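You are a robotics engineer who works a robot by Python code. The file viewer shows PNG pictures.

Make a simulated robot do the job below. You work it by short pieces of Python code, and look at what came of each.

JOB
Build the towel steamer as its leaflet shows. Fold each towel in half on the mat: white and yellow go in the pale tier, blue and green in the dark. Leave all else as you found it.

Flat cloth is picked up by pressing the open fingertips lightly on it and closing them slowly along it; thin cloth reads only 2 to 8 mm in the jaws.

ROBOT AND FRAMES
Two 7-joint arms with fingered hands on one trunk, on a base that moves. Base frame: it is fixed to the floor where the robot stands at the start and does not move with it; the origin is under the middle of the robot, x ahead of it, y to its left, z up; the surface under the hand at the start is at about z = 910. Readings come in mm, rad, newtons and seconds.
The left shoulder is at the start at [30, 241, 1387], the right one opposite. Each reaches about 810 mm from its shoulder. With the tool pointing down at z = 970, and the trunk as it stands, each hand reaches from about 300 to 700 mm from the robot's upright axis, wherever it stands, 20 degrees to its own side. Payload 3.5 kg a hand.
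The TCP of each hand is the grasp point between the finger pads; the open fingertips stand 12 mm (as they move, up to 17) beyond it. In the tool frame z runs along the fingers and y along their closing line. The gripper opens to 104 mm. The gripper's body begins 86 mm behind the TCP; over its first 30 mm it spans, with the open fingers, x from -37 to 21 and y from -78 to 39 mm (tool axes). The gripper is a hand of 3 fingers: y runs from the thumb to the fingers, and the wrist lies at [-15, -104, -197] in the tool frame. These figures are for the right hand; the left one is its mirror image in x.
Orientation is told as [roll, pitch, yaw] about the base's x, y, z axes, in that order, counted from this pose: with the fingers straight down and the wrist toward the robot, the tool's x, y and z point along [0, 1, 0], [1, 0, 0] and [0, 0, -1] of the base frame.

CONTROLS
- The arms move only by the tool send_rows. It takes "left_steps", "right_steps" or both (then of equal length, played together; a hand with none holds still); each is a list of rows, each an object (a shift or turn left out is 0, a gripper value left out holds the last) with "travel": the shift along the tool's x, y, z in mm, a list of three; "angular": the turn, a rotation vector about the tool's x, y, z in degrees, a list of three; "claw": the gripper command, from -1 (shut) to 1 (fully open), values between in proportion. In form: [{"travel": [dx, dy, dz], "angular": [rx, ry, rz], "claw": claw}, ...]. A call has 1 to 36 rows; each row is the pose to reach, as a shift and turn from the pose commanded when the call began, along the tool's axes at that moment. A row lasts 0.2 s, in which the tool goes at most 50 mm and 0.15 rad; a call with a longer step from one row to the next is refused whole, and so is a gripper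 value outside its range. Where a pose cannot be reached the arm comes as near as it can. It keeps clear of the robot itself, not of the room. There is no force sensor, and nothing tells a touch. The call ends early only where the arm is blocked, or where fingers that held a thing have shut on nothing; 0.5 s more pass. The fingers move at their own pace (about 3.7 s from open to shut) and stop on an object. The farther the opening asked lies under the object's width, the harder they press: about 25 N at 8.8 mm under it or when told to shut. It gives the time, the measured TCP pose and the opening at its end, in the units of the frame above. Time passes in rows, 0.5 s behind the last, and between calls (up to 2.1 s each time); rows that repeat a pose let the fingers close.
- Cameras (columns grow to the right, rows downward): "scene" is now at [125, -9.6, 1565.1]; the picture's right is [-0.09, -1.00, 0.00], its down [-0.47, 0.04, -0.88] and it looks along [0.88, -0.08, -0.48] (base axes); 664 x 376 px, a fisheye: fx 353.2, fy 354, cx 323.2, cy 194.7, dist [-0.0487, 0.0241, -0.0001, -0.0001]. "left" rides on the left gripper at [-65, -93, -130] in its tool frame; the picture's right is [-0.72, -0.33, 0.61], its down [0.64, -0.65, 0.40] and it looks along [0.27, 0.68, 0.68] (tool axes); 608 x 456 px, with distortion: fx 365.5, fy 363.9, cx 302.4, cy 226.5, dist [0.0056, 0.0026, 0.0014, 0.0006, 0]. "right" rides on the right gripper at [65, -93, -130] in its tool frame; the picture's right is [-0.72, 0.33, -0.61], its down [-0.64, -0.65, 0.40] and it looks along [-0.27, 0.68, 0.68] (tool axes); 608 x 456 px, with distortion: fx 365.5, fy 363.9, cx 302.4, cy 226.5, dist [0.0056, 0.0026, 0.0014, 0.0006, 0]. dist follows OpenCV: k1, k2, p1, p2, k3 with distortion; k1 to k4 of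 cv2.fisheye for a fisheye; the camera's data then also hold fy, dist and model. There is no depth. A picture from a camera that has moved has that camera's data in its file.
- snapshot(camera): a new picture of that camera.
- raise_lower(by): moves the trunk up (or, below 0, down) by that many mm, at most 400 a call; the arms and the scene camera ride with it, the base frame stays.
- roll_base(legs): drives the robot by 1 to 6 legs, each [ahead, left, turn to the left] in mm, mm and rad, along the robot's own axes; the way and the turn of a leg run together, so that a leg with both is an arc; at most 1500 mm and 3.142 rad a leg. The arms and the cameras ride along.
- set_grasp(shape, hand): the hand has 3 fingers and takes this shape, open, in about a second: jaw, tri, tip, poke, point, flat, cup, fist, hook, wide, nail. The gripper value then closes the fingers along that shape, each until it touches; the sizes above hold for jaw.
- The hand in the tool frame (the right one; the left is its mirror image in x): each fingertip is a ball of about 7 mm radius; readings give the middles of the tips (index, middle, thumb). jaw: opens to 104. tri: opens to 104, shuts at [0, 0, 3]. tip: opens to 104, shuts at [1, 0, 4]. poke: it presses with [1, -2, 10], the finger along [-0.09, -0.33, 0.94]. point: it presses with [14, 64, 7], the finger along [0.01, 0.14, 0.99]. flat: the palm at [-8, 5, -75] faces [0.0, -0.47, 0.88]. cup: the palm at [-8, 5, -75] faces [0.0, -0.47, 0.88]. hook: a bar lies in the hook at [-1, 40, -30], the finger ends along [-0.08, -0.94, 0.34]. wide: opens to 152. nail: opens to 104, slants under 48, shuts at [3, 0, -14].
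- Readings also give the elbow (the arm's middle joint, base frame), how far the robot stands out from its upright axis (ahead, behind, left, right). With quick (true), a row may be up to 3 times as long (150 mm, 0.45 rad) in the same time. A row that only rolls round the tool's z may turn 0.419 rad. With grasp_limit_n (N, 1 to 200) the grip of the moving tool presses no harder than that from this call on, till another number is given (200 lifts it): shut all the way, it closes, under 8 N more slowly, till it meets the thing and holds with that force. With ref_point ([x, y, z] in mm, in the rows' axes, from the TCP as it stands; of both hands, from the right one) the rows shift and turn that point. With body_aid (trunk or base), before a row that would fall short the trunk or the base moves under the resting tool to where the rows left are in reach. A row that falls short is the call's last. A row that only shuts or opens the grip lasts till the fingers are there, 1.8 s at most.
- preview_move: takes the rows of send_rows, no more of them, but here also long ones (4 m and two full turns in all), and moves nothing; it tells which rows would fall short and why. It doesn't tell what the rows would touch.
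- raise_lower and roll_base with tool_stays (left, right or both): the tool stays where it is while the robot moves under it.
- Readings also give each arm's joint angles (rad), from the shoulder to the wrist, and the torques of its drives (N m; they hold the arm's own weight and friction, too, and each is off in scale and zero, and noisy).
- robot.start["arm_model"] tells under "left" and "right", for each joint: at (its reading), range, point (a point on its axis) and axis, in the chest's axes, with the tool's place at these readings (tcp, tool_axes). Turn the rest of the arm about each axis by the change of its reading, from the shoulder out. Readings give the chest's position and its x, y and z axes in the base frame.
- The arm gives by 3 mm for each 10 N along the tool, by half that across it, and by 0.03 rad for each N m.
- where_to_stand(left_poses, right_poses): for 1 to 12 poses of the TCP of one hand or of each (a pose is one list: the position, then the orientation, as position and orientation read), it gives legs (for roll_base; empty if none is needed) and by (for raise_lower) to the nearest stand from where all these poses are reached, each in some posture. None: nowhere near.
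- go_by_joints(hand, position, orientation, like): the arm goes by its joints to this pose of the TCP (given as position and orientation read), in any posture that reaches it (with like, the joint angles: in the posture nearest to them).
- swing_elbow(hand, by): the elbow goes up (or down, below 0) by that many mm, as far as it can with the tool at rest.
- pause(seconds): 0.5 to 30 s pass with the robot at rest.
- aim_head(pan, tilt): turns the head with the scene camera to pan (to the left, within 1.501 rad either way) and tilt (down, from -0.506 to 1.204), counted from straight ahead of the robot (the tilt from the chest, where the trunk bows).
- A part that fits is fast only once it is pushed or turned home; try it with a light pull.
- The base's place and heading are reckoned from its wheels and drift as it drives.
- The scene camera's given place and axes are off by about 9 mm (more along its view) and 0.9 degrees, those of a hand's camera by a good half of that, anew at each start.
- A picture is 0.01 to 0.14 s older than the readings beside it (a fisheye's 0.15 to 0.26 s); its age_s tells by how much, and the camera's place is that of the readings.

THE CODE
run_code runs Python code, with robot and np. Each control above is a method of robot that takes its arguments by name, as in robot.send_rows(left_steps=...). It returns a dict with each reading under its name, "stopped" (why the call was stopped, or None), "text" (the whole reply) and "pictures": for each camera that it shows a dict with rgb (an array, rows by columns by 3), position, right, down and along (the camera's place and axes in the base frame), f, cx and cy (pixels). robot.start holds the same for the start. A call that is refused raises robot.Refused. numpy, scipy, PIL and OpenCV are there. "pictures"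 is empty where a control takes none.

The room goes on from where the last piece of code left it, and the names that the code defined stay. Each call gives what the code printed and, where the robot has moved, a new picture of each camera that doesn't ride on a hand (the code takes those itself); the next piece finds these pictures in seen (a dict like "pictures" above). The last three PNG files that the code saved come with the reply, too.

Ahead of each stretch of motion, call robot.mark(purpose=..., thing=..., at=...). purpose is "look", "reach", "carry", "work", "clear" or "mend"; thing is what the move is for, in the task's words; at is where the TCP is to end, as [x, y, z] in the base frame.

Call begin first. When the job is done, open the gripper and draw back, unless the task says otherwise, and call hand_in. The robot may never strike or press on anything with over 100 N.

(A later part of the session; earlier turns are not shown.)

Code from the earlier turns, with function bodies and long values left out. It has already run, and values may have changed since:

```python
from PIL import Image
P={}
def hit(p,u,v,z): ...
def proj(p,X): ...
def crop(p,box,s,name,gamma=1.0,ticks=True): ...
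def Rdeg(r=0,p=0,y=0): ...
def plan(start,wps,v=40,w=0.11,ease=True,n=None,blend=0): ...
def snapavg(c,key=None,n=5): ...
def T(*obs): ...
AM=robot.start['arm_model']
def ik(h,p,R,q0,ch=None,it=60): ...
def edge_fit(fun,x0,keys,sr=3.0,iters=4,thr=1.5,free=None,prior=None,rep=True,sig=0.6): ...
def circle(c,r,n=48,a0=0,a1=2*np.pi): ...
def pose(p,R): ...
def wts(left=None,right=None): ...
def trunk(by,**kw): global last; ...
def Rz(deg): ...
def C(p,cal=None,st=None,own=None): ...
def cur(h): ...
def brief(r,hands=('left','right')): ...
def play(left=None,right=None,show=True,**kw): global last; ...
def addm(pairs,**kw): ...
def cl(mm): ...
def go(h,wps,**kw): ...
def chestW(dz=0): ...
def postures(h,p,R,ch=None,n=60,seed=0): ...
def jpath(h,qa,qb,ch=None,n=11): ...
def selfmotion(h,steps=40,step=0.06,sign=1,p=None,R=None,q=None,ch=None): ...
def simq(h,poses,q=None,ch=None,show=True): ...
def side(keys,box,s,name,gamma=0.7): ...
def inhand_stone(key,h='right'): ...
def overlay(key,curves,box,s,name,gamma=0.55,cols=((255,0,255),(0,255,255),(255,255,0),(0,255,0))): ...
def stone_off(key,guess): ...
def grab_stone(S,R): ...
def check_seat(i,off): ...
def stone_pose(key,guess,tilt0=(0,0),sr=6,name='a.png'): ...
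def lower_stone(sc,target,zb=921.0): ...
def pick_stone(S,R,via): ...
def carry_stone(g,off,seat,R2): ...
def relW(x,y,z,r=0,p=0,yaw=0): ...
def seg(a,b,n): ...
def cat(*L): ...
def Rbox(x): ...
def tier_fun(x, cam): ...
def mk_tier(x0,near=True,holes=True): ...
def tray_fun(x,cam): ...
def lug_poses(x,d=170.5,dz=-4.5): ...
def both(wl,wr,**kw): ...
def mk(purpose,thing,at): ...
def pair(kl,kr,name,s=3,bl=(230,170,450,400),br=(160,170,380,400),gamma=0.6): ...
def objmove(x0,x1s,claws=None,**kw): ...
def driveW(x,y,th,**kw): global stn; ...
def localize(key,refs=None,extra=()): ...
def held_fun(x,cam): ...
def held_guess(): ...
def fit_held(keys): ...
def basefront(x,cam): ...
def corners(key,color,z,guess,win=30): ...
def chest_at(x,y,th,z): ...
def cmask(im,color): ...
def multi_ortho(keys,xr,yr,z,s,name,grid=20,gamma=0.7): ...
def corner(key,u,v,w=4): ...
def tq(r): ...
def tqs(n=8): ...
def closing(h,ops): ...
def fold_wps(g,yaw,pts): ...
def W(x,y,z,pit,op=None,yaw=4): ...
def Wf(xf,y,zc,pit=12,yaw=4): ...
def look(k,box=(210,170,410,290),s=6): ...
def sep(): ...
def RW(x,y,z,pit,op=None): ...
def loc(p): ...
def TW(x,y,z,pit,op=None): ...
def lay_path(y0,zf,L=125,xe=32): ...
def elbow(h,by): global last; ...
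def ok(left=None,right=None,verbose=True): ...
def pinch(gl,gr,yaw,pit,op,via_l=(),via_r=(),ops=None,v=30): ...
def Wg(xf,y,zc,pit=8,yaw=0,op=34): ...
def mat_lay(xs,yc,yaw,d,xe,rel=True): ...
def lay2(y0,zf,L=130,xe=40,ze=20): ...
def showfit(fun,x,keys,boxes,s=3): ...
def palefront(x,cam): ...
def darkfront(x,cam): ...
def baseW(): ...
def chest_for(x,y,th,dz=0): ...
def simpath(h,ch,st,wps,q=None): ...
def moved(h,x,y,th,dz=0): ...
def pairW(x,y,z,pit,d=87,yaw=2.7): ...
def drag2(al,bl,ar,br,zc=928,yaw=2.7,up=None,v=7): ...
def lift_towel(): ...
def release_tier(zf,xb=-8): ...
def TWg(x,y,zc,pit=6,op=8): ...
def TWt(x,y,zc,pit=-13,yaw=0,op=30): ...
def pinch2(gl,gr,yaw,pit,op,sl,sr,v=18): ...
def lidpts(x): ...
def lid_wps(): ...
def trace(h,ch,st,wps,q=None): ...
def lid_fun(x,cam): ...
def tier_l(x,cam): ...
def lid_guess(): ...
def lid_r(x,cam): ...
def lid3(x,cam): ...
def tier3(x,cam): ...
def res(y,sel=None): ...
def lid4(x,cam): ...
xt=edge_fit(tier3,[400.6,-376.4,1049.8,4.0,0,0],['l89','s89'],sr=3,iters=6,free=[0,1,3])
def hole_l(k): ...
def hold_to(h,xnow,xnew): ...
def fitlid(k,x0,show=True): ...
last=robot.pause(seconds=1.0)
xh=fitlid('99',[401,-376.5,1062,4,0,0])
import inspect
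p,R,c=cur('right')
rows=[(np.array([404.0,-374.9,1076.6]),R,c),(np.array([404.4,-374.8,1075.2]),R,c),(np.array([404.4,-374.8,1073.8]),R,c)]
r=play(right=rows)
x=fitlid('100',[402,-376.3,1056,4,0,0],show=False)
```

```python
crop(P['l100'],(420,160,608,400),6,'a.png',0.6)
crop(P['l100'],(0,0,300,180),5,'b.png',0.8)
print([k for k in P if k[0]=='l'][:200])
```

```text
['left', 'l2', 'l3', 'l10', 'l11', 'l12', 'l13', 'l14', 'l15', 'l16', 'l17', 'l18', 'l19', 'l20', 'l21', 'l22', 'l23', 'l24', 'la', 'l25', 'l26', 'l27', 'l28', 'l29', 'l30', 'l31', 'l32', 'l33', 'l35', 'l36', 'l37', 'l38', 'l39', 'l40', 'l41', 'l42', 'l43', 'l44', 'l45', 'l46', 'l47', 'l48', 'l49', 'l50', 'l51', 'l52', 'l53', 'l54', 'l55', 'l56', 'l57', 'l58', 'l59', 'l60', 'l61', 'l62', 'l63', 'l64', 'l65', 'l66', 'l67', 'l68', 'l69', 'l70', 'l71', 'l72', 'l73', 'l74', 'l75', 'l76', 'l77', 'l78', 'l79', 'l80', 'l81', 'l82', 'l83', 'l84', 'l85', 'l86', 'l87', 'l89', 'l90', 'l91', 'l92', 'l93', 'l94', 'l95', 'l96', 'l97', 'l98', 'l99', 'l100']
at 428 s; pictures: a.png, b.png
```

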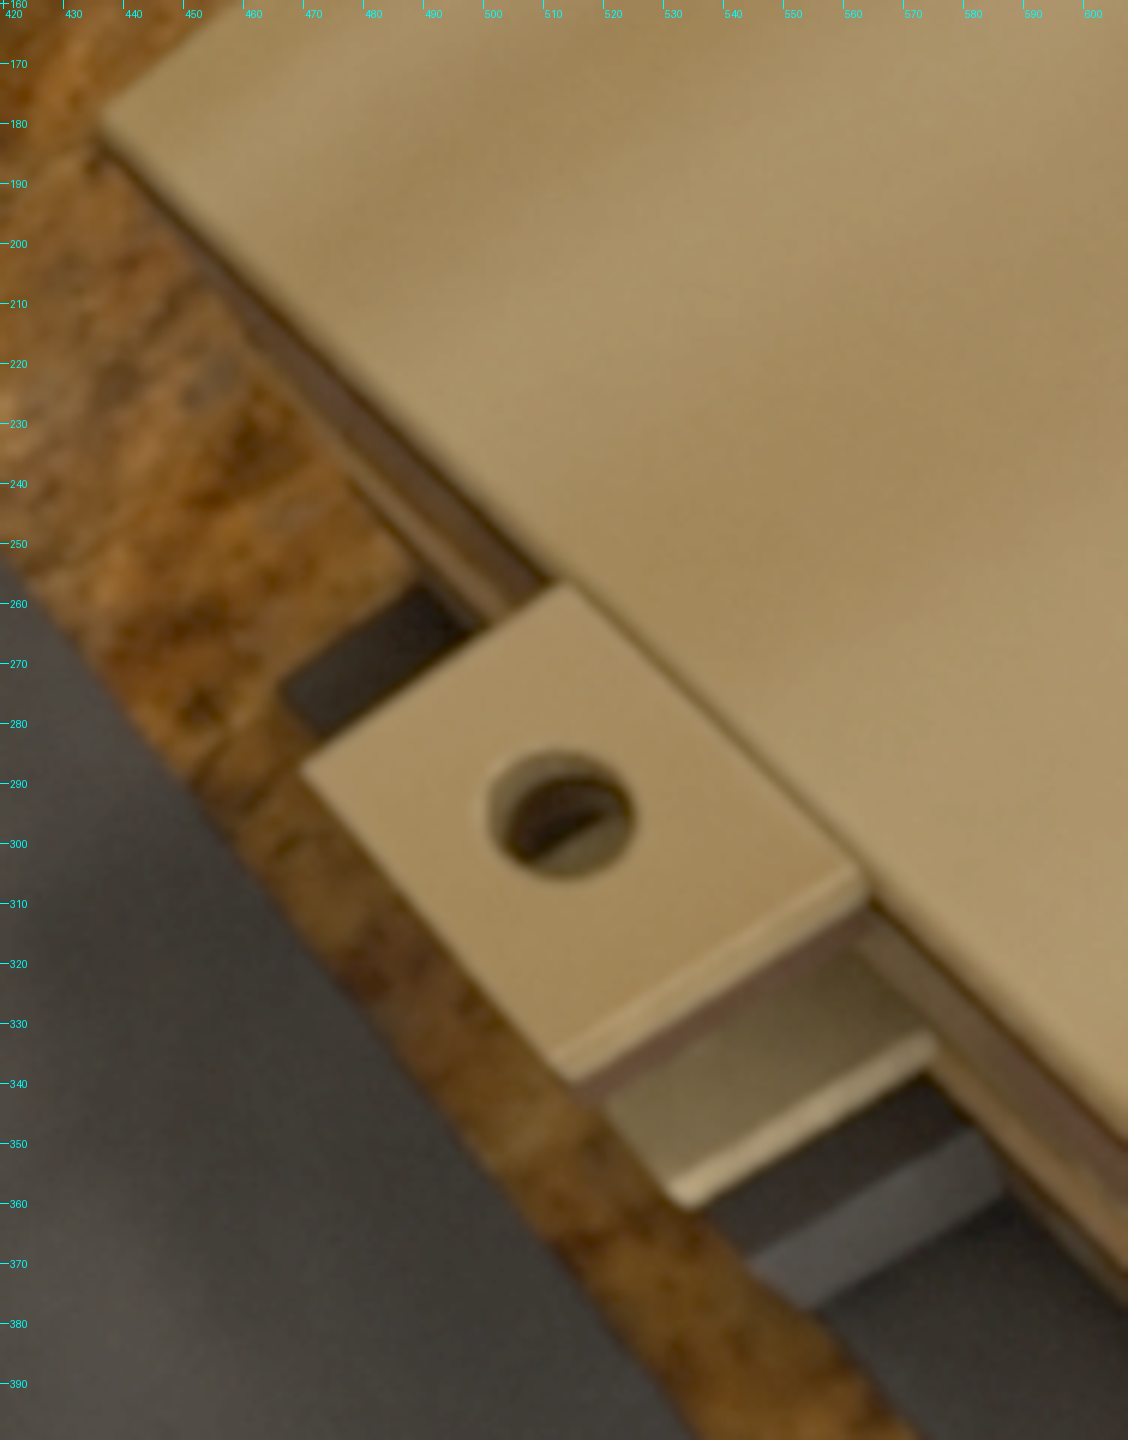

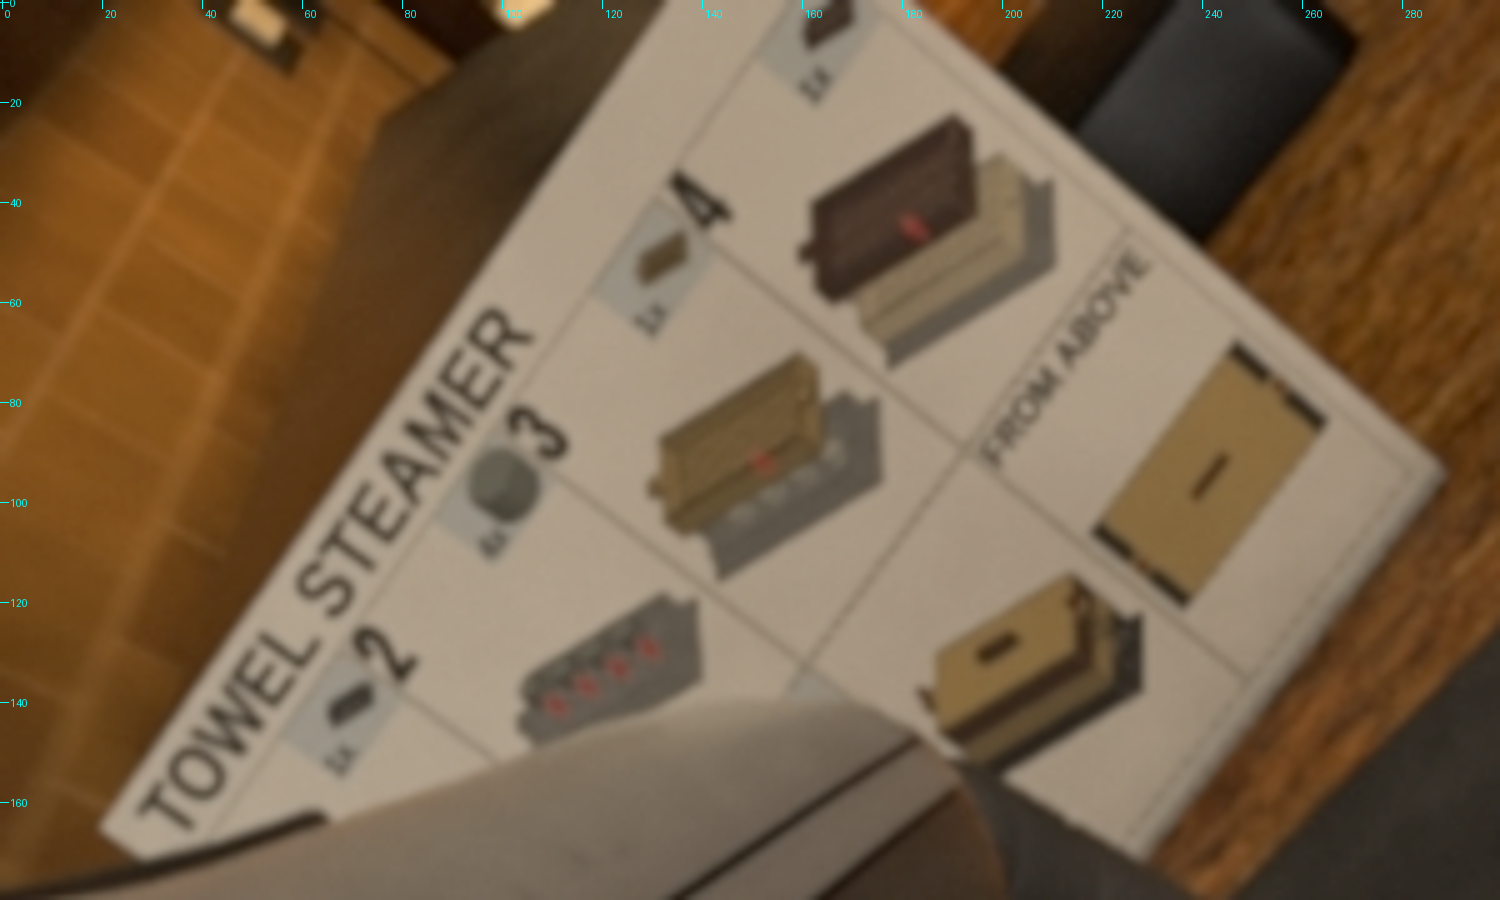

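```python
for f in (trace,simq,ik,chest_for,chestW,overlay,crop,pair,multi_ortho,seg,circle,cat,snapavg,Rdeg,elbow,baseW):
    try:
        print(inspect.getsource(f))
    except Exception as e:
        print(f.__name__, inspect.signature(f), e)
print(wts)
for k in ['r50','r52','r71','r87','l48','l85','r95','s89','s100','r88','r89','r90','r91','r92','r93','r94','r96']:
    try:
        c=C(k); print(k,c['position'].round(),proj(c,np.array([[731,-458,1058],[720,-499,1056],[731,-458,950],[720,-499,950.]])).round().tolist())
    except Exception as e: print(k,e)
```

```text
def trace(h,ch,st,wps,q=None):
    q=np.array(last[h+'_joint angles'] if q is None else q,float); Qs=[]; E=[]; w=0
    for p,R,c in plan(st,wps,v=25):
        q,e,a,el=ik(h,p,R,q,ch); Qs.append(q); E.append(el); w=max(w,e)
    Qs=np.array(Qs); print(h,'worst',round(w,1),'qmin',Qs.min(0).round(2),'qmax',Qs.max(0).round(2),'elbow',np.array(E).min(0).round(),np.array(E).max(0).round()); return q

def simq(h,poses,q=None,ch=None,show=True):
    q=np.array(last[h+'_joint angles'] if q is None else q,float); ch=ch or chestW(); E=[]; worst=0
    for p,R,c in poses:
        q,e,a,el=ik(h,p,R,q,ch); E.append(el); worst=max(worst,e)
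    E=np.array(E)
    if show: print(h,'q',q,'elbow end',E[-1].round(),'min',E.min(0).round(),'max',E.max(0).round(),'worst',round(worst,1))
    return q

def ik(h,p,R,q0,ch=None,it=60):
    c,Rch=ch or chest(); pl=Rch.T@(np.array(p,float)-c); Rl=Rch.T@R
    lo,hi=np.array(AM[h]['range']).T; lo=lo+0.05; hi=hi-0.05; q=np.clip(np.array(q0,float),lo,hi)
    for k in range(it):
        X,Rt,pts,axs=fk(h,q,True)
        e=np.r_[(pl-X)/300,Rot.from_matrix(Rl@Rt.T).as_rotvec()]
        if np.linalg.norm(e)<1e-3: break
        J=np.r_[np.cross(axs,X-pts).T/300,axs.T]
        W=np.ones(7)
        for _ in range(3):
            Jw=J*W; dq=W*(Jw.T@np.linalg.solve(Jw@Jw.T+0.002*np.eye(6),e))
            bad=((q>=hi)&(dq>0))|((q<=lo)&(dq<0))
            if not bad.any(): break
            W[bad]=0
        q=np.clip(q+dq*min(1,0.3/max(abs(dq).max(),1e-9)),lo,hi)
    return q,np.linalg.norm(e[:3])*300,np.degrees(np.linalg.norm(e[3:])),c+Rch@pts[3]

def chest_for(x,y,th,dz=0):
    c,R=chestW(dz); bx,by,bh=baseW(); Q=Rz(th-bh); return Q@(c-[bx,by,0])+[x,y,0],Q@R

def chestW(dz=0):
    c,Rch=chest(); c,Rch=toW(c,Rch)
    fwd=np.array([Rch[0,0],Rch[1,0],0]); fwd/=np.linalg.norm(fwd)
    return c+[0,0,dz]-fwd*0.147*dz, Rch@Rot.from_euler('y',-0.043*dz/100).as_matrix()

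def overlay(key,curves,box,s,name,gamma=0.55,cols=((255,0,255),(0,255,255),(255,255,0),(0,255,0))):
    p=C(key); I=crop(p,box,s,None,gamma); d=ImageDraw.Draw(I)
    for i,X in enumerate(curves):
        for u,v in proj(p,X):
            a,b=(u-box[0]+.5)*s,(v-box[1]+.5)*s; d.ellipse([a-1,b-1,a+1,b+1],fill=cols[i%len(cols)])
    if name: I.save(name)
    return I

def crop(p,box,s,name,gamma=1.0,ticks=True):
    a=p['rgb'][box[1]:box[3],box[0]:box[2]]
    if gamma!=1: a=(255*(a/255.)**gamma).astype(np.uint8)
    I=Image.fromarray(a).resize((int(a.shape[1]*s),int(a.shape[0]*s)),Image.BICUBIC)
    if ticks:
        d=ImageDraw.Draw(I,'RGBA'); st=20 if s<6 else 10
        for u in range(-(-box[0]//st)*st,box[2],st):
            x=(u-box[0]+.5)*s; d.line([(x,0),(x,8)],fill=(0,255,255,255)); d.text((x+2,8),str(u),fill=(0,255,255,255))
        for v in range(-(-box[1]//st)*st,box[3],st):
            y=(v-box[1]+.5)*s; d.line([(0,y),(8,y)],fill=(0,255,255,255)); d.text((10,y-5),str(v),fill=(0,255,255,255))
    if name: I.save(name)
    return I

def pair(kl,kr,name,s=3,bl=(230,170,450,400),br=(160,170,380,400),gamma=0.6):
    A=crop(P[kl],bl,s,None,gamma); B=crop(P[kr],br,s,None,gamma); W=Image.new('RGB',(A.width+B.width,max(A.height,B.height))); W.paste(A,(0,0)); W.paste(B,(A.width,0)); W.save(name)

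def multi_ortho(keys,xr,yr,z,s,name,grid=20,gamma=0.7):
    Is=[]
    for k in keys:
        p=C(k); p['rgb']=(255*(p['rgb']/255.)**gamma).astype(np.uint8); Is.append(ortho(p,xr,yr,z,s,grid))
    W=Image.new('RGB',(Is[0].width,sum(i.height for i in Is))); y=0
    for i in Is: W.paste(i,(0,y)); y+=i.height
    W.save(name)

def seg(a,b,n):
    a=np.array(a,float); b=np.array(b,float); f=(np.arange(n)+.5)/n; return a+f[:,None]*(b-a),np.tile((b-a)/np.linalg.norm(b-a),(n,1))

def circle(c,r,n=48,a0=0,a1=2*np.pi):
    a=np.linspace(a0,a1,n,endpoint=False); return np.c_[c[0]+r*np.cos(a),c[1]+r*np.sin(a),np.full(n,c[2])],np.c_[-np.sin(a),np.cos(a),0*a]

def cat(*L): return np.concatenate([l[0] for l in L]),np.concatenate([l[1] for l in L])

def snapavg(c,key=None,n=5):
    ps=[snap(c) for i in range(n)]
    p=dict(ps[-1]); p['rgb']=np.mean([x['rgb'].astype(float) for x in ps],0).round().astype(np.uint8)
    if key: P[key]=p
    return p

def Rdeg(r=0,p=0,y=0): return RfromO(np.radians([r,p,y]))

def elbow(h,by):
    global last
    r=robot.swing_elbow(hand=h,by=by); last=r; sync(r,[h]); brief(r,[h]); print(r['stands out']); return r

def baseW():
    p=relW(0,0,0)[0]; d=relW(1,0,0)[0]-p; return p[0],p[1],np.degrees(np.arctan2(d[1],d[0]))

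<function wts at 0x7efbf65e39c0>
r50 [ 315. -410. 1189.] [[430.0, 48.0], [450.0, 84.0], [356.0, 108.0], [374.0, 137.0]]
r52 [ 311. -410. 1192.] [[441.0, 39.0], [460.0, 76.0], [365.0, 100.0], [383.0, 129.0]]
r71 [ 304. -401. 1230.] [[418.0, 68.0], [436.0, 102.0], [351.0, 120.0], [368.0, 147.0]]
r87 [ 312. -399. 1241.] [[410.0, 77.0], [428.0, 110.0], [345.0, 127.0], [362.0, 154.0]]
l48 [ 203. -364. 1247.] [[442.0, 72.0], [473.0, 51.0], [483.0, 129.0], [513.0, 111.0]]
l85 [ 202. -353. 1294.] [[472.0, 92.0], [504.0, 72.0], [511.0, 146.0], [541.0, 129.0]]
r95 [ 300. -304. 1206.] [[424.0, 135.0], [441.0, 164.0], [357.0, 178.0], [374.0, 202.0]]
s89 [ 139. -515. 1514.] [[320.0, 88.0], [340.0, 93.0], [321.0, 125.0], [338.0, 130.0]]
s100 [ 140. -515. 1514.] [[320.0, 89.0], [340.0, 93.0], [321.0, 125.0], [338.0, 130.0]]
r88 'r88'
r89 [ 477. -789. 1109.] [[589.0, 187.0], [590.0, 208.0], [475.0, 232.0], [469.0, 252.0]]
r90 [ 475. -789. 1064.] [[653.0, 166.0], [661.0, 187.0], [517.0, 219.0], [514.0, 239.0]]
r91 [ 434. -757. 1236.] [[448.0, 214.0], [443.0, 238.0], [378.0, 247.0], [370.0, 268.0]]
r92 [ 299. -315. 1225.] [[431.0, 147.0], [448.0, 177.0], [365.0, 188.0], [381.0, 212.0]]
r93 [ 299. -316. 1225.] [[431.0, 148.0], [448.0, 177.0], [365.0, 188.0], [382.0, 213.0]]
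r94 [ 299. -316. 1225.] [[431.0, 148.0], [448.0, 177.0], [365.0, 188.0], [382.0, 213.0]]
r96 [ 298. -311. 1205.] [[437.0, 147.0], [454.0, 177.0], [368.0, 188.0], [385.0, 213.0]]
at 428 s; pictures: none, as the robot has not moved
```

```python
def pinbox(k,m=22):
    uv=proj(C(k),np.array([[731,-458,1072],[720,-499,1072],[731,-458,915],[720,-499,915.]]))
    return (max(0,int(uv[:,0].min()-m)),max(0,int(uv[:,1].min()-m)),int(uv[:,0].max()+m),int(uv[:,1].max()+m))
def sheet(Is,name,cols=2):
    w=max(i.width for i in Is); h=max(i.height for i in Is); rows=-(-len(Is)//cols)
    S=Image.new('RGB',(w*cols,h*rows))
    for j,i in enumerate(Is): S.paste(i,((j%cols)*w,(j//cols)*h))
    S.save(name)
sheet([crop(P[k],pinbox(k),5,None,0.7) for k in ['r50','r95','r89','r91']],'a.png')
sheet([crop(P[k],pinbox(k),8,None,0.7) for k in ['s100','l48']],'b.png')
```

```text
at 428 s; pictures: a.png
```

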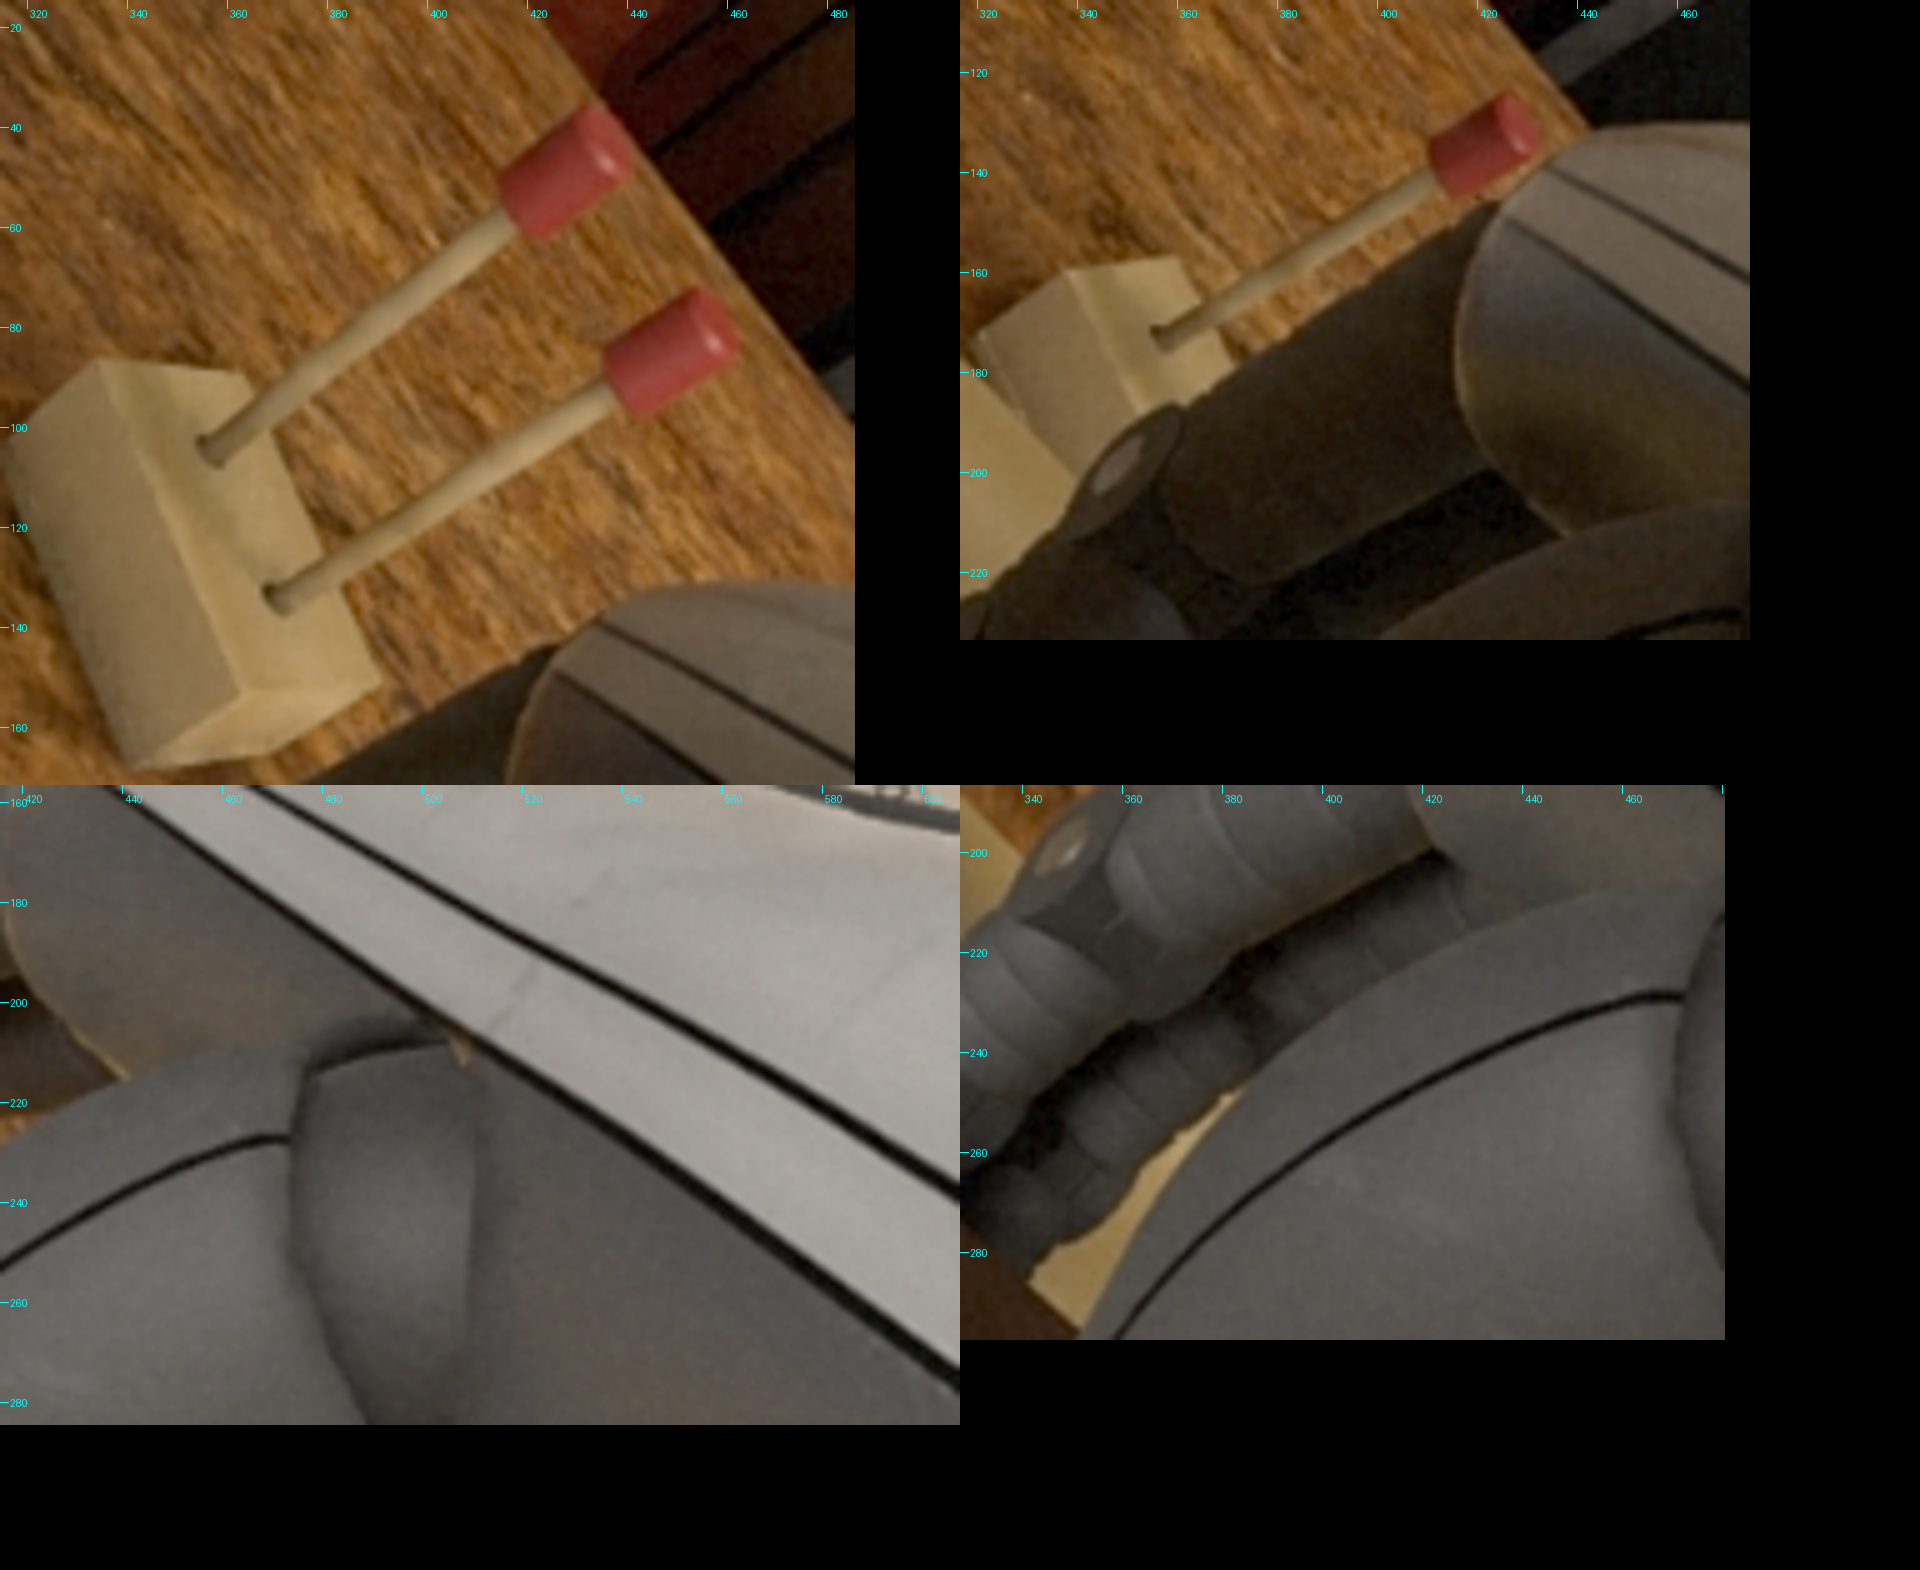

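```python
def pinax(x):
    a=np.array([np.tan(np.radians(x[3])),np.tan(np.radians(x[4])),-1.]); return a/np.linalg.norm(a)
def pin3(x,cam,s0=30,s1=100,head=True):
    c=np.array(x[:3],float); a=pinax(x); rh,lh,rs=x[5:8]
    v=c-cam['position']; v=v-a*(v@a); v/=np.linalg.norm(v); n=np.cross(a,v); L=[]
    for sg in (1,-1):
        if head: L.append(seg(c+a*4+sg*n*rh,c+a*(lh-4)+sg*n*rh,5))
        L.append(seg(c+a*s0+sg*n*rs,c+a*s1+sg*n*rs,14))
    if head:
        t=np.radians(np.linspace(-55,55,6))
        L.append((c+rh*(np.cos(t)[:,None]*v+np.sin(t)[:,None]*n),-np.sin(t)[:,None]*v+np.cos(t)[:,None]*n))
        L.append((c+a*lh+rh*(-np.cos(t)[:,None]*v+np.sin(t)[:,None]*n),np.sin(t)[:,None]*v+np.cos(t)[:,None]*n))
    return cat(*L)
f1=lambda x,c: pin3(x,c,36,95)
KK=['r50','r52','r71','r87','l48','l85','s100','s89']
print(T(('r50',436,43),('r95',428,130),('s100',320,87)))
pA=edge_fit(f1,[730,-457,1066,0,0,9,25,4],KK+['r95'],sr=4,iters=6)
pB=edge_fit(f1,[720,-499,1066,0,0,9,25,4],KK,sr=4,iters=6)
sheet([overlay(k,[f1(pA,C(k))[0],f1(pB,C(k))[0]],pinbox(k,16),5,None,0.7) for k in ['r50','r87','l48','s100']],'a.png')
```

```text
(array([ 728.93, -456.84, 1065.22]), [0.9, 1.8, 1.4])
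fit [732.85, -457.57, 1065.4, 3.91, -0.43, 8.77, 21.21, 3.32] n 418 med 0.32
fit [718.8, -498.27, 1064.78, 3.87, 0.28, 8.72, 20.05, 3.1] n 354 med 0.27
at 428 s; pictures: a.png
```

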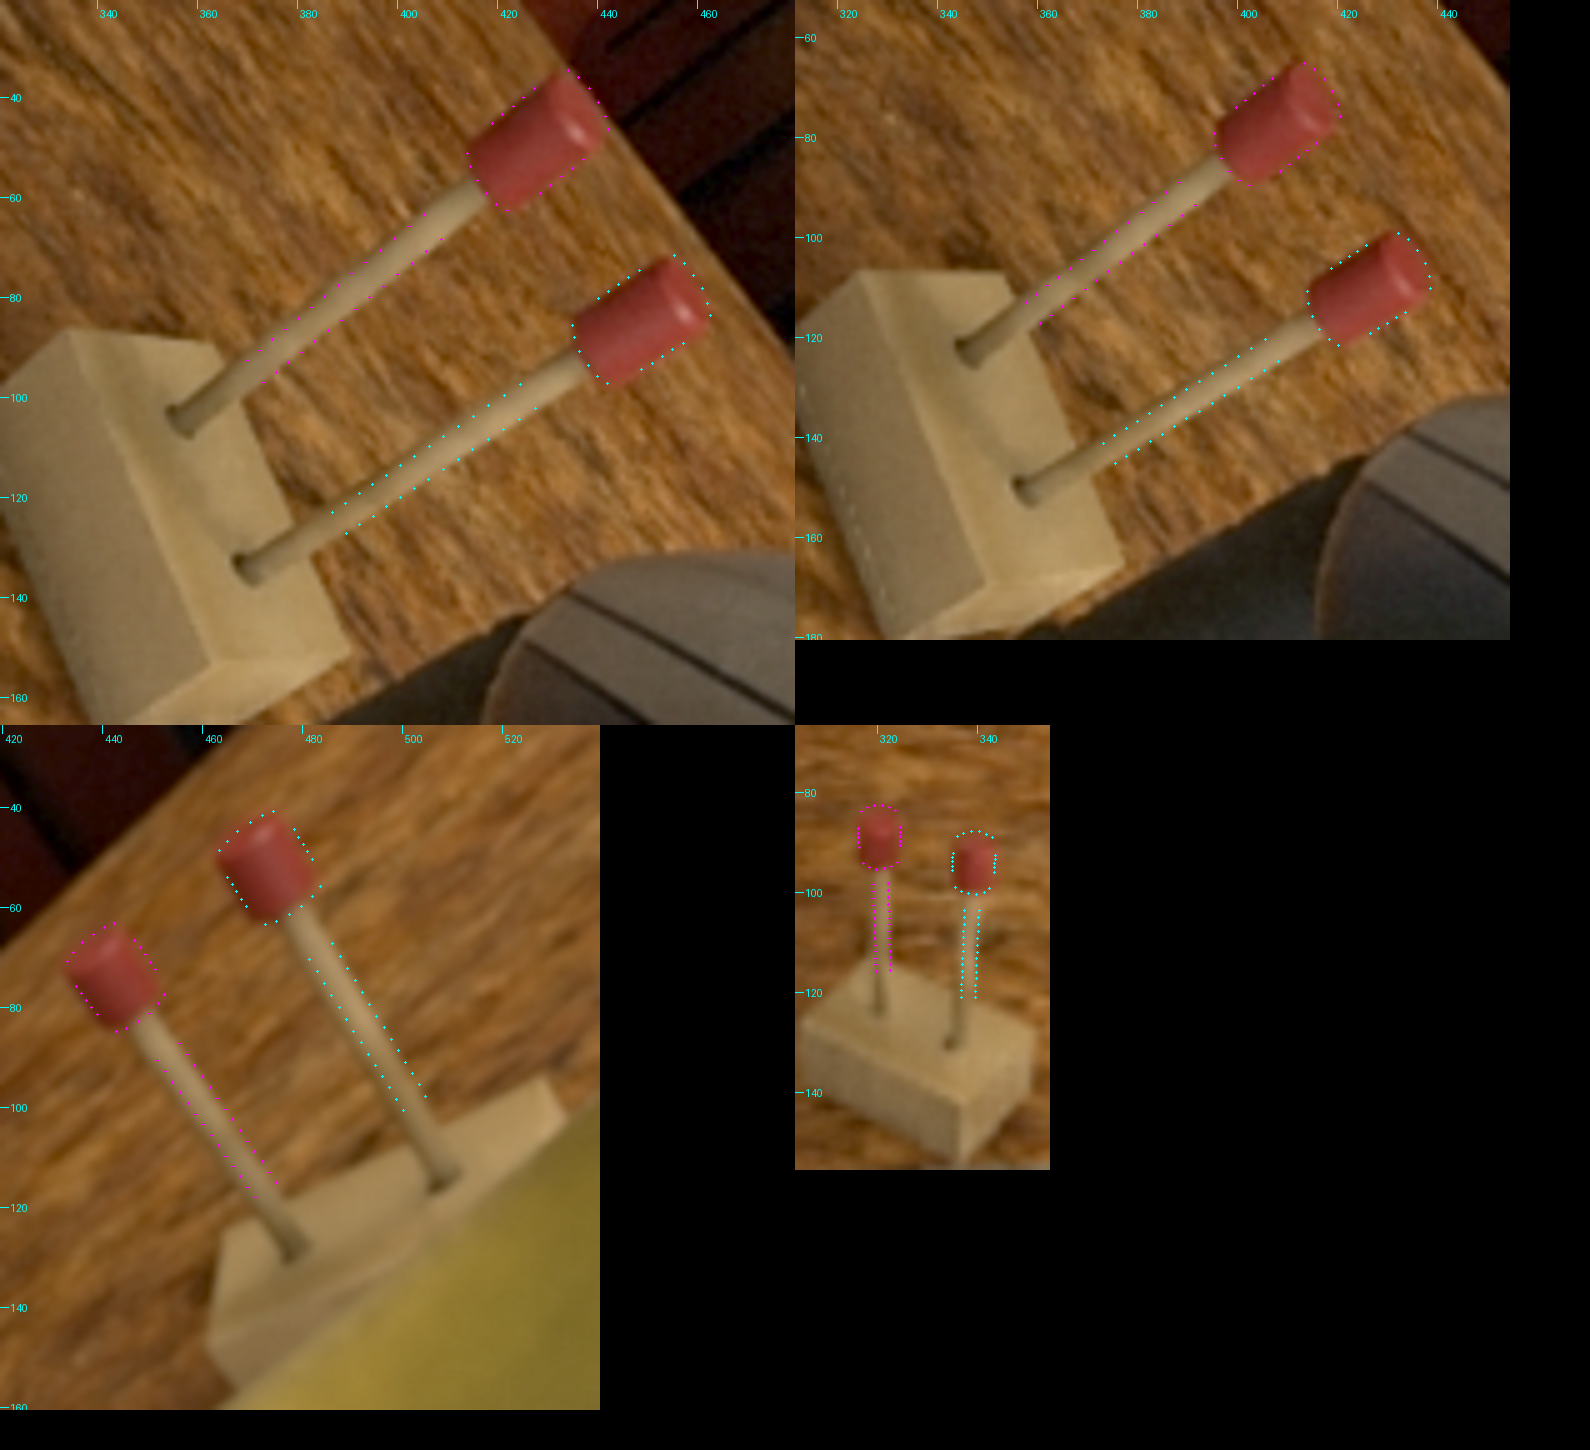

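```python
print(np.array(AM['right']['range']).T, np.array(AM['left']['range']).T)
def simall(dz,s1,s2,yl=-25,yr=4,yl2=0,yr2=8):
    print('==',dz,s1,s2)
    ch=chest_for(*s1,dz); 
    qr=trace('right',ch,moved('right',*s1,dz),[W(719,-498,1110,0,40,yr),W(719,-498,1060,0,40,yr),W(719,-498,1120,0,40,yr)])
    ql=trace('left',ch,moved('left',*s1,dz),[W(731,-458,1110,0,40,yl),W(731,-458,1060,0,40,yl),W(731,-458,1120,0,40,yl)])
    bx,by,bh=s1; Q=Rz(s1[2]-s2[2])
    back=lambda p: Q@(np.array(p,float)-[s2[0],s2[1],0])+[s1[0],s1[1],0]
    hr=back([414,-545,1215]); hl=back([390,-207,1215]); d=s1[2]-s2[2]
    qr=trace('right',ch,W(719,-498,1120,0,40,yr),[W(*hr,0,40,yr2+d),W(hr[0],hr[1],1068,0,40,yr2+d)],qr)
    ql=trace('left',ch,W(731,-458,1120,0,40,yl),[W(*hl,0,40,yl2+d),W(hl[0],hl[1],1068,0,40,yl2+d)],ql)
simall(80,(140,-510,4.4),(-20,-405,4.1))
simall(80,(140,-510,4.4),(-20,-500,4.4))
simall(100,(150,-470,4.4),(-30,-484,4.4))
simall(100,(150,-440,4.4),(-30,-454,4.4))
simall(100,(150,-410,4.4),(-30,-424,4.4),yl=-30,yr=10)
```

```text
[[-1.15 -0.4  -2.57  0.03 -2.86 -2.01 -3.  ]
 [ 2.97  2.57  2.57  2.51  2.86  2.01  3.  ]] [[-1.15 -0.4  -2.57  0.03 -2.86 -2.01 -3.  ]
 [ 2.97  2.57  2.57  2.51  2.86  2.01  3.  ]]
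== 80 (140, -510, 4.4) (-20, -405, 4.1)
right worst 0.1 qmin [ 1.12 -0.08 -1.56  1.    0.49 -1.67  1.17] qmax [ 1.19  0.16 -1.49  1.59  0.63 -1.01  1.61] elbow [ 442. -748. 1342.] [ 459. -676. 1364.]
left worst 0.1 qmin [ 0.25 -0.03 -0.82  0.8   0.51 -1.45  0.08] qmax [ 0.93  1.01 -0.18  2.15  0.8  -0.89  0.57] elbow [ 190. -281. 1267.] [ 396.  -13. 1318.]
right worst 0.1 qmin [ 0.97  0.18 -1.58  1.18  0.36 -1.41  1.18] qmax [ 1.24  0.87 -1.43  2.21  0.71 -1.14  1.38] elbow [ 382. -947. 1342.] [ 460. -754. 1404.]
left worst 0.1 qmin [ 0.3   0.03 -0.81  1.01  0.2  -1.76  0.16] qmax [ 0.92  0.57 -0.6   2.21  0.54 -1.07  0.76] elbow [ 231. -262. 1224.] [ 394. -114. 1305.]
== 80 (140, -510, 4.4) (-20, -500, 4.4)
right worst 0.1 qmin [ 1.12 -0.08 -1.56  1.    0.49 -1.67  1.17] qmax [ 1.19  0.16 -1.49  1.59  0.63 -1.01  1.61] elbow [ 442. -748. 1342.] [ 459. -676. 1364.]
left worst 0.1 qmin [ 0.25 -0.03 -0.82  0.8   0.51 -1.45  0.08] qmax [ 0.93  1.01 -0.18  2.15  0.8  -0.89  0.57] elbow [ 190. -281. 1267.] [ 396.  -13. 1318.]
right worst 0.2 qmin [ 1.01  0.18 -1.62  1.18  0.36 -1.56  1.18] qmax [ 1.25  0.55 -1.45  2.07  0.67 -1.14  1.48] elbow [ 421. -863. 1325.] [ 460. -753. 1390.]
left worst 0.1 qmin [ 0.19  0.03 -0.81  1.    0.4  -1.57  0.15] qmax [ 0.92  0.8  -0.39  2.19  0.65 -1.06  0.63] elbow [ 197. -262. 1247.] [ 394.  -53. 1305.]
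== 100 (150, -470, 4.4) (-30, -484, 4.4)
right worst 0.0 qmin [ 1.08 -0.08 -1.56  1.12  0.5  -1.66  1.2 ] qmax [ 1.15  0.28 -1.52  1.59  0.61 -0.98  1.61] elbow [ 450. -746. 1354.] [ 461. -637. 1376.]
left worst 0.1 qmin [ 0.25 -0.15 -0.85  0.63  0.45 -1.45  0.12] qmax [ 0.92  1.   -0.19  2.14  0.8  -0.8   0.57] elbow [ 200. -277. 1281.] [ 402.   25. 1338.]
right worst 0.2 qmin [ 0.99  0.3  -1.63  1.29  0.35 -1.47  1.21] qmax [ 1.22  0.6  -1.49  2.04  0.65 -1.11  1.46] elbow [ 423. -837. 1342.] [ 461. -751. 1407.]
left worst 0.1 qmin [ 0.23 -0.06 -0.84  0.91  0.34 -1.54  0.21] qmax [ 0.9   0.74 -0.46  2.13  0.58 -1.    0.63] elbow [ 217. -251. 1259.] [ 400.  -28. 1325.]
== 100 (150, -440, 4.4) (-30, -454, 4.4)
right worst 0.0 qmin [ 1.08 -0.08 -1.56  1.2   0.5  -1.66  1.19] qmax [ 1.15  0.37 -1.52  1.6   0.62 -0.97  1.61] elbow [ 450. -743. 1356.] [ 460. -607. 1378.]
left worst 0.2 qmin [ 0.25 -0.26 -0.87  0.44  0.41 -1.46  0.12] qmax [ 0.97  1.   -0.19  2.14  0.79 -0.72  0.57] elbow [ 200. -281. 1279.] [ 405.   55. 1349.]
right worst 0.2 qmin [ 0.98  0.39 -1.63  1.36  0.34 -1.42  1.2 ] qmax [ 1.22  0.7  -1.49  2.09  0.66 -1.09  1.44] elbow [ 413. -834. 1348.] [ 457. -747. 1412.]
left worst 0.1 qmin [ 0.26 -0.14 -0.87  0.8   0.28 -1.6   0.24] qmax [ 0.94  0.67 -0.53  2.14  0.51 -0.97  0.67] elbow [ 227. -247. 1252.] [ 403.  -16. 1335.]
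== 100 (150, -410, 4.4) (-30, -424, 4.4)
right worst 0.0 qmin [ 1.09 -0.08 -1.56  1.26  0.5  -1.66  1.06] qmax [ 1.16  0.48 -1.54  1.64  0.68 -0.87  1.61] elbow [ 445. -744. 1362.] [ 460. -577. 1385.]
left worst 7.1 qmin [ 0.25 -0.35 -1.51  0.21  0.44 -1.46 -0.  ] qmax [ 1.19  1.   -0.19  2.14  1.21 -0.56  0.57] elbow [ 200. -282. 1280.] [ 424.   85. 1391.]
right worst 0.2 qmin [ 0.98  0.5  -1.63  1.41  0.35 -1.37  1.08] qmax [ 1.23  0.8  -1.5   2.13  0.68 -0.99  1.42] elbow [ 402. -830. 1355.] [ 450. -749. 1420.]
left worst 0.1 qmin [ 1.01 -0.16 -1.66  0.63  0.36 -1.28  0.34] qmax [ 1.28  0.91 -1.53  2.14  1.08 -0.72  1.4 ] elbow [ 327. -227. 1369.] [ 434.   64. 1436.]
at 428 s; pictures: none, as the robot has not moved
```

```python
p,R,c=cur('right')
mk('clear','lid',[404,-375,1154])
r=play(right=[(p,R,cl(36))]); 
print(r['right_opening'])
r=trunk(80)
look('101',(120,130,400,320),4)
x=fitlid('101',[402.3,-376.3,1056,4,0,0],show=False); print(x)
```

```text
t 429.8 stopped: None
  right W [ 403.2  -375.44 1074.4 ] [-0.2  0.   4.1] open 35.5 elbow [324.0, -688.0, 1262.0] q [1.148, -0.098, -1.559, 1.634, 0.48, -1.723, 1.634]
35.5
t 431.3 stopped: None
  left W [ 413.08 -135.2  1213.6 ] [-0.1 -0.2  4. ] open 29.1 elbow [70.0, -16.0, 1331.0] q [0.211, 1.072, -0.157, 2.178, 0.824, -1.361, 0.607]
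  right W [ 403.4  -375.24 1153.9 ] [-0.2  0.1  4.1] open 35.8 elbow [242.0, -667.0, 1254.0] q [0.7, -0.194, -1.15, 1.611, -0.04, -1.81, 1.148]
  chest [20.0, -522.0, 1471.3] [[0.9985, 0.0545, -0.0096], [-0.0545, 0.9985, -0.0001], [0.0096, 0.0006, 1.0]] [-566.0, 188.0] [480.0, 240.0, 580.0, 300.0]
fit [402.24, -376.97, 1055.51, 3.94, -0.18, -0.5] n 158 med 0.12
[ 402.24 -376.97 1055.51    3.94   -0.18   -0.5 ]
at 431 s; pictures: scene, a.png, b.png
```

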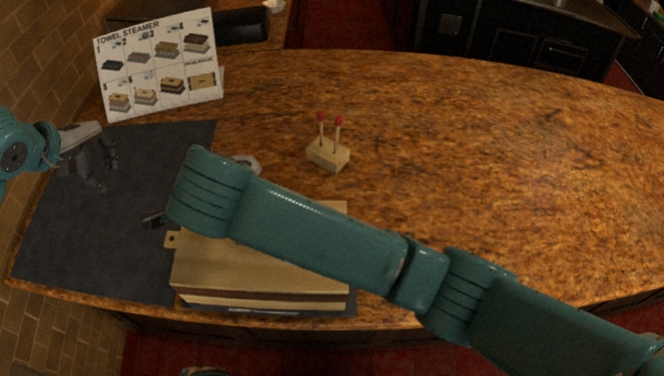

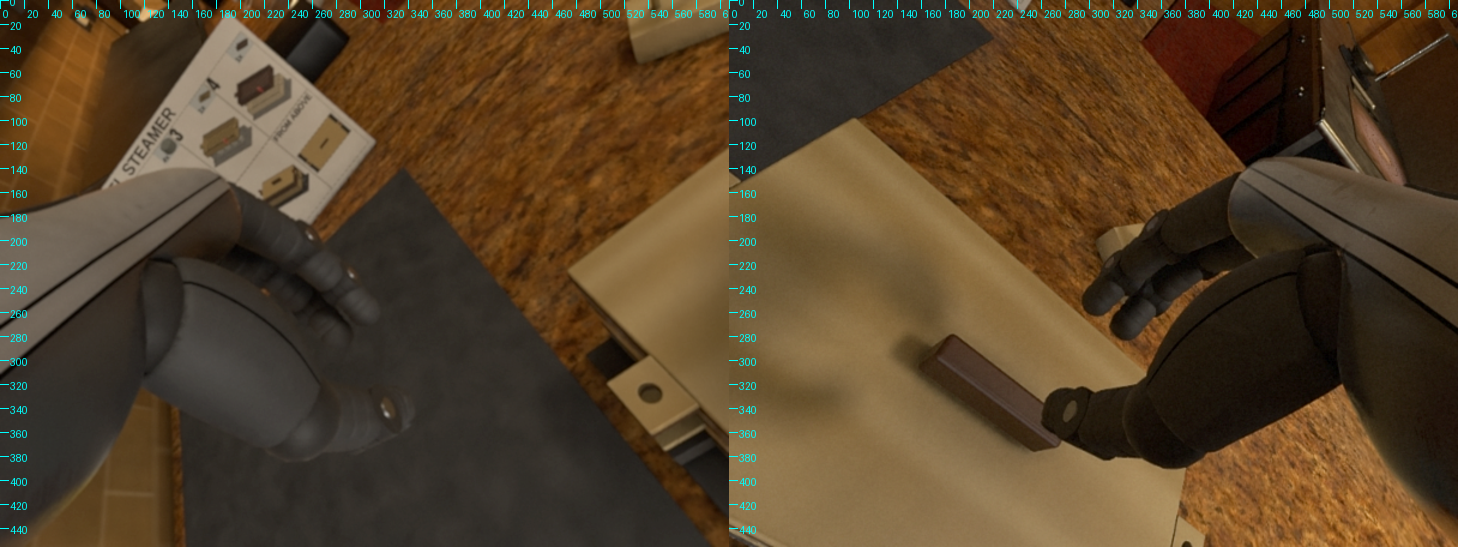

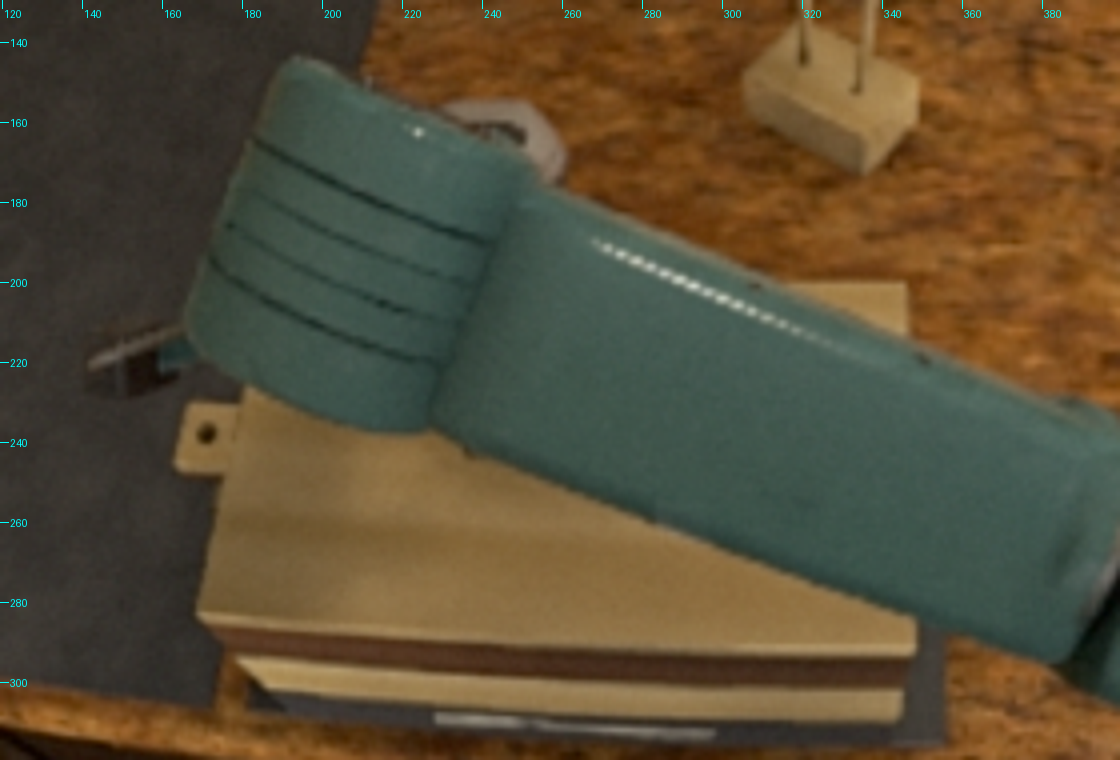

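```python
print(baseW())
simall(0,(128,-506,4.4),(-5,-516,4.4))
simall(0,(140,-505,4.4),(-5,-516,4.4))
```

```text
(np.float64(23.20635264739147), np.float64(-513.9068046733119), np.float64(4.417241718368429))
== 0 (128, -506, 4.4) (-5, -516, 4.4)
right worst 0.0 qmin [ 0.7  -0.18 -1.14  0.98 -0.03 -1.8   0.81] qmax [ 0.91  0.04 -0.9   1.61  0.23 -1.12  1.14] elbow [ 358. -716. 1254.] [ 416. -650. 1298.]
left worst 0.1 qmin [ 0.24 -0.06 -0.83  0.71  0.52 -1.43  0.06] qmax [ 0.98  1.05 -0.18  2.17  0.81 -0.86  0.6 ] elbow [ 176. -287. 1269.] [ 395.   -2. 1328.]
right worst 0.1 qmin [ 0.51  0.05 -1.03  1.16  0.07 -1.9   0.81] qmax [ 0.9   0.35 -0.88  2.11  0.27 -1.28  1.01] elbow [ 327. -814. 1222.] [ 415. -720. 1295.]
left worst 0.1 qmin [ 0.14  0.01 -0.82  0.94  0.42 -1.53  0.15] qmax [ 0.96  0.91 -0.35  2.25  0.71 -1.04  0.66] elbow [ 171. -264. 1259.] [ 392.  -27. 1313.]
== 0 (140, -505, 4.4) (-5, -516, 4.4)
right worst 0.0 qmin [ 0.7  -0.18 -1.14  1.06 -0.03 -1.8   0.83] qmax [ 0.88  0.06 -0.91  1.61  0.22 -1.15  1.14] elbow [ 370. -722. 1254.] [ 424. -649. 1290.]
left worst 0.1 qmin [ 0.23 -0.02 -0.85  0.84  0.51 -1.43  0.12] qmax [ 0.94  1.05 -0.18  2.17  0.81 -0.91  0.61] elbow [ 188. -274. 1268.] [ 400.   -1. 1328.]
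right worst 0.1 qmin [ 0.51  0.07 -1.03  1.23  0.07 -1.9   0.83] qmax [ 0.87  0.35 -0.89  2.11  0.27 -1.32  1.01] elbow [ 339. -813. 1222.] [ 422. -726. 1288.]
left worst 0.1 qmin [ 0.13  0.04 -0.83  1.04  0.42 -1.53  0.19] qmax [ 0.93  0.91 -0.35  2.25  0.71 -1.07  0.66] elbow [ 182. -255. 1259.] [ 398.  -26. 1303.]
at 431 s; pictures: none, as the robot has not moved
```

```python
mk('reach','pins',[515,-367,1154])
r=driveW(135,-505.3,4.417)
print(r['stopped'],r['robot x, y, heading'])
look('102',(260,100,400,240),8)
localize('s102',extra=['l102','r102'])
print(baseW(),cur('right')[0],cur('left')[0])
```

```text
t 433.1 stopped: None
  left W [ 523.36 -128.18 1215.  ] [-0.1 -0.3  3.7] open 29.1 elbow [182.0, -10.0, 1332.0] q [0.213, 1.072, -0.155, 2.178, 0.824, -1.363, 0.607]
  right W [ 512.87 -367.84 1155.  ] [-0.2 -0.   4.1] open 35.8 elbow [353.0, -661.0, 1255.0] q [0.702, -0.194, -1.152, 1.613, -0.038, -1.812, 1.15]
  base [129.0, -518.2, 0.058] chest [129.1, -516.3, 1471.4]
None [129.0, -518.2, 0.058]
s102-s2 n=145 0.04; s102-s3 n=168 0.03; s102-s4 n=84 0.03; s102-s5 n=204 0.03; s102-r1 n=88 0.03; s102-r2 n=67 0.05; l102-s102 n=78 0.03; l102-s2 n=97 0.03; l102-s3 n=104 0.03; l102-s4 n=69 0.04; r102-s102 n=118 0.03; r102-s2 n=118 0.03; r102-s3 n=149 0.03; r102-s4 n=97 0.03; 
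stn {16: [5.45, 15.51, 1.22]} own {'s102': [-0.33, -0.52, 1.02, 0.03, -0.01, -0.01], 'l102': [1.05, 0.24, 0.14, -0.01, 0.02, -0.01], 'r102': [-0.29, 0.4, -0.25, 0.03, -0.02, 0.01]}
(np.float64(137.5663407256167), np.float64(-509.48539477672995), np.float64(4.541610966959902)) [ 514.34 -368.04 1155.  ] [ 524.55 -128.37 1215.  ]
at 433 s; pictures: scene, a.png, b.png
```

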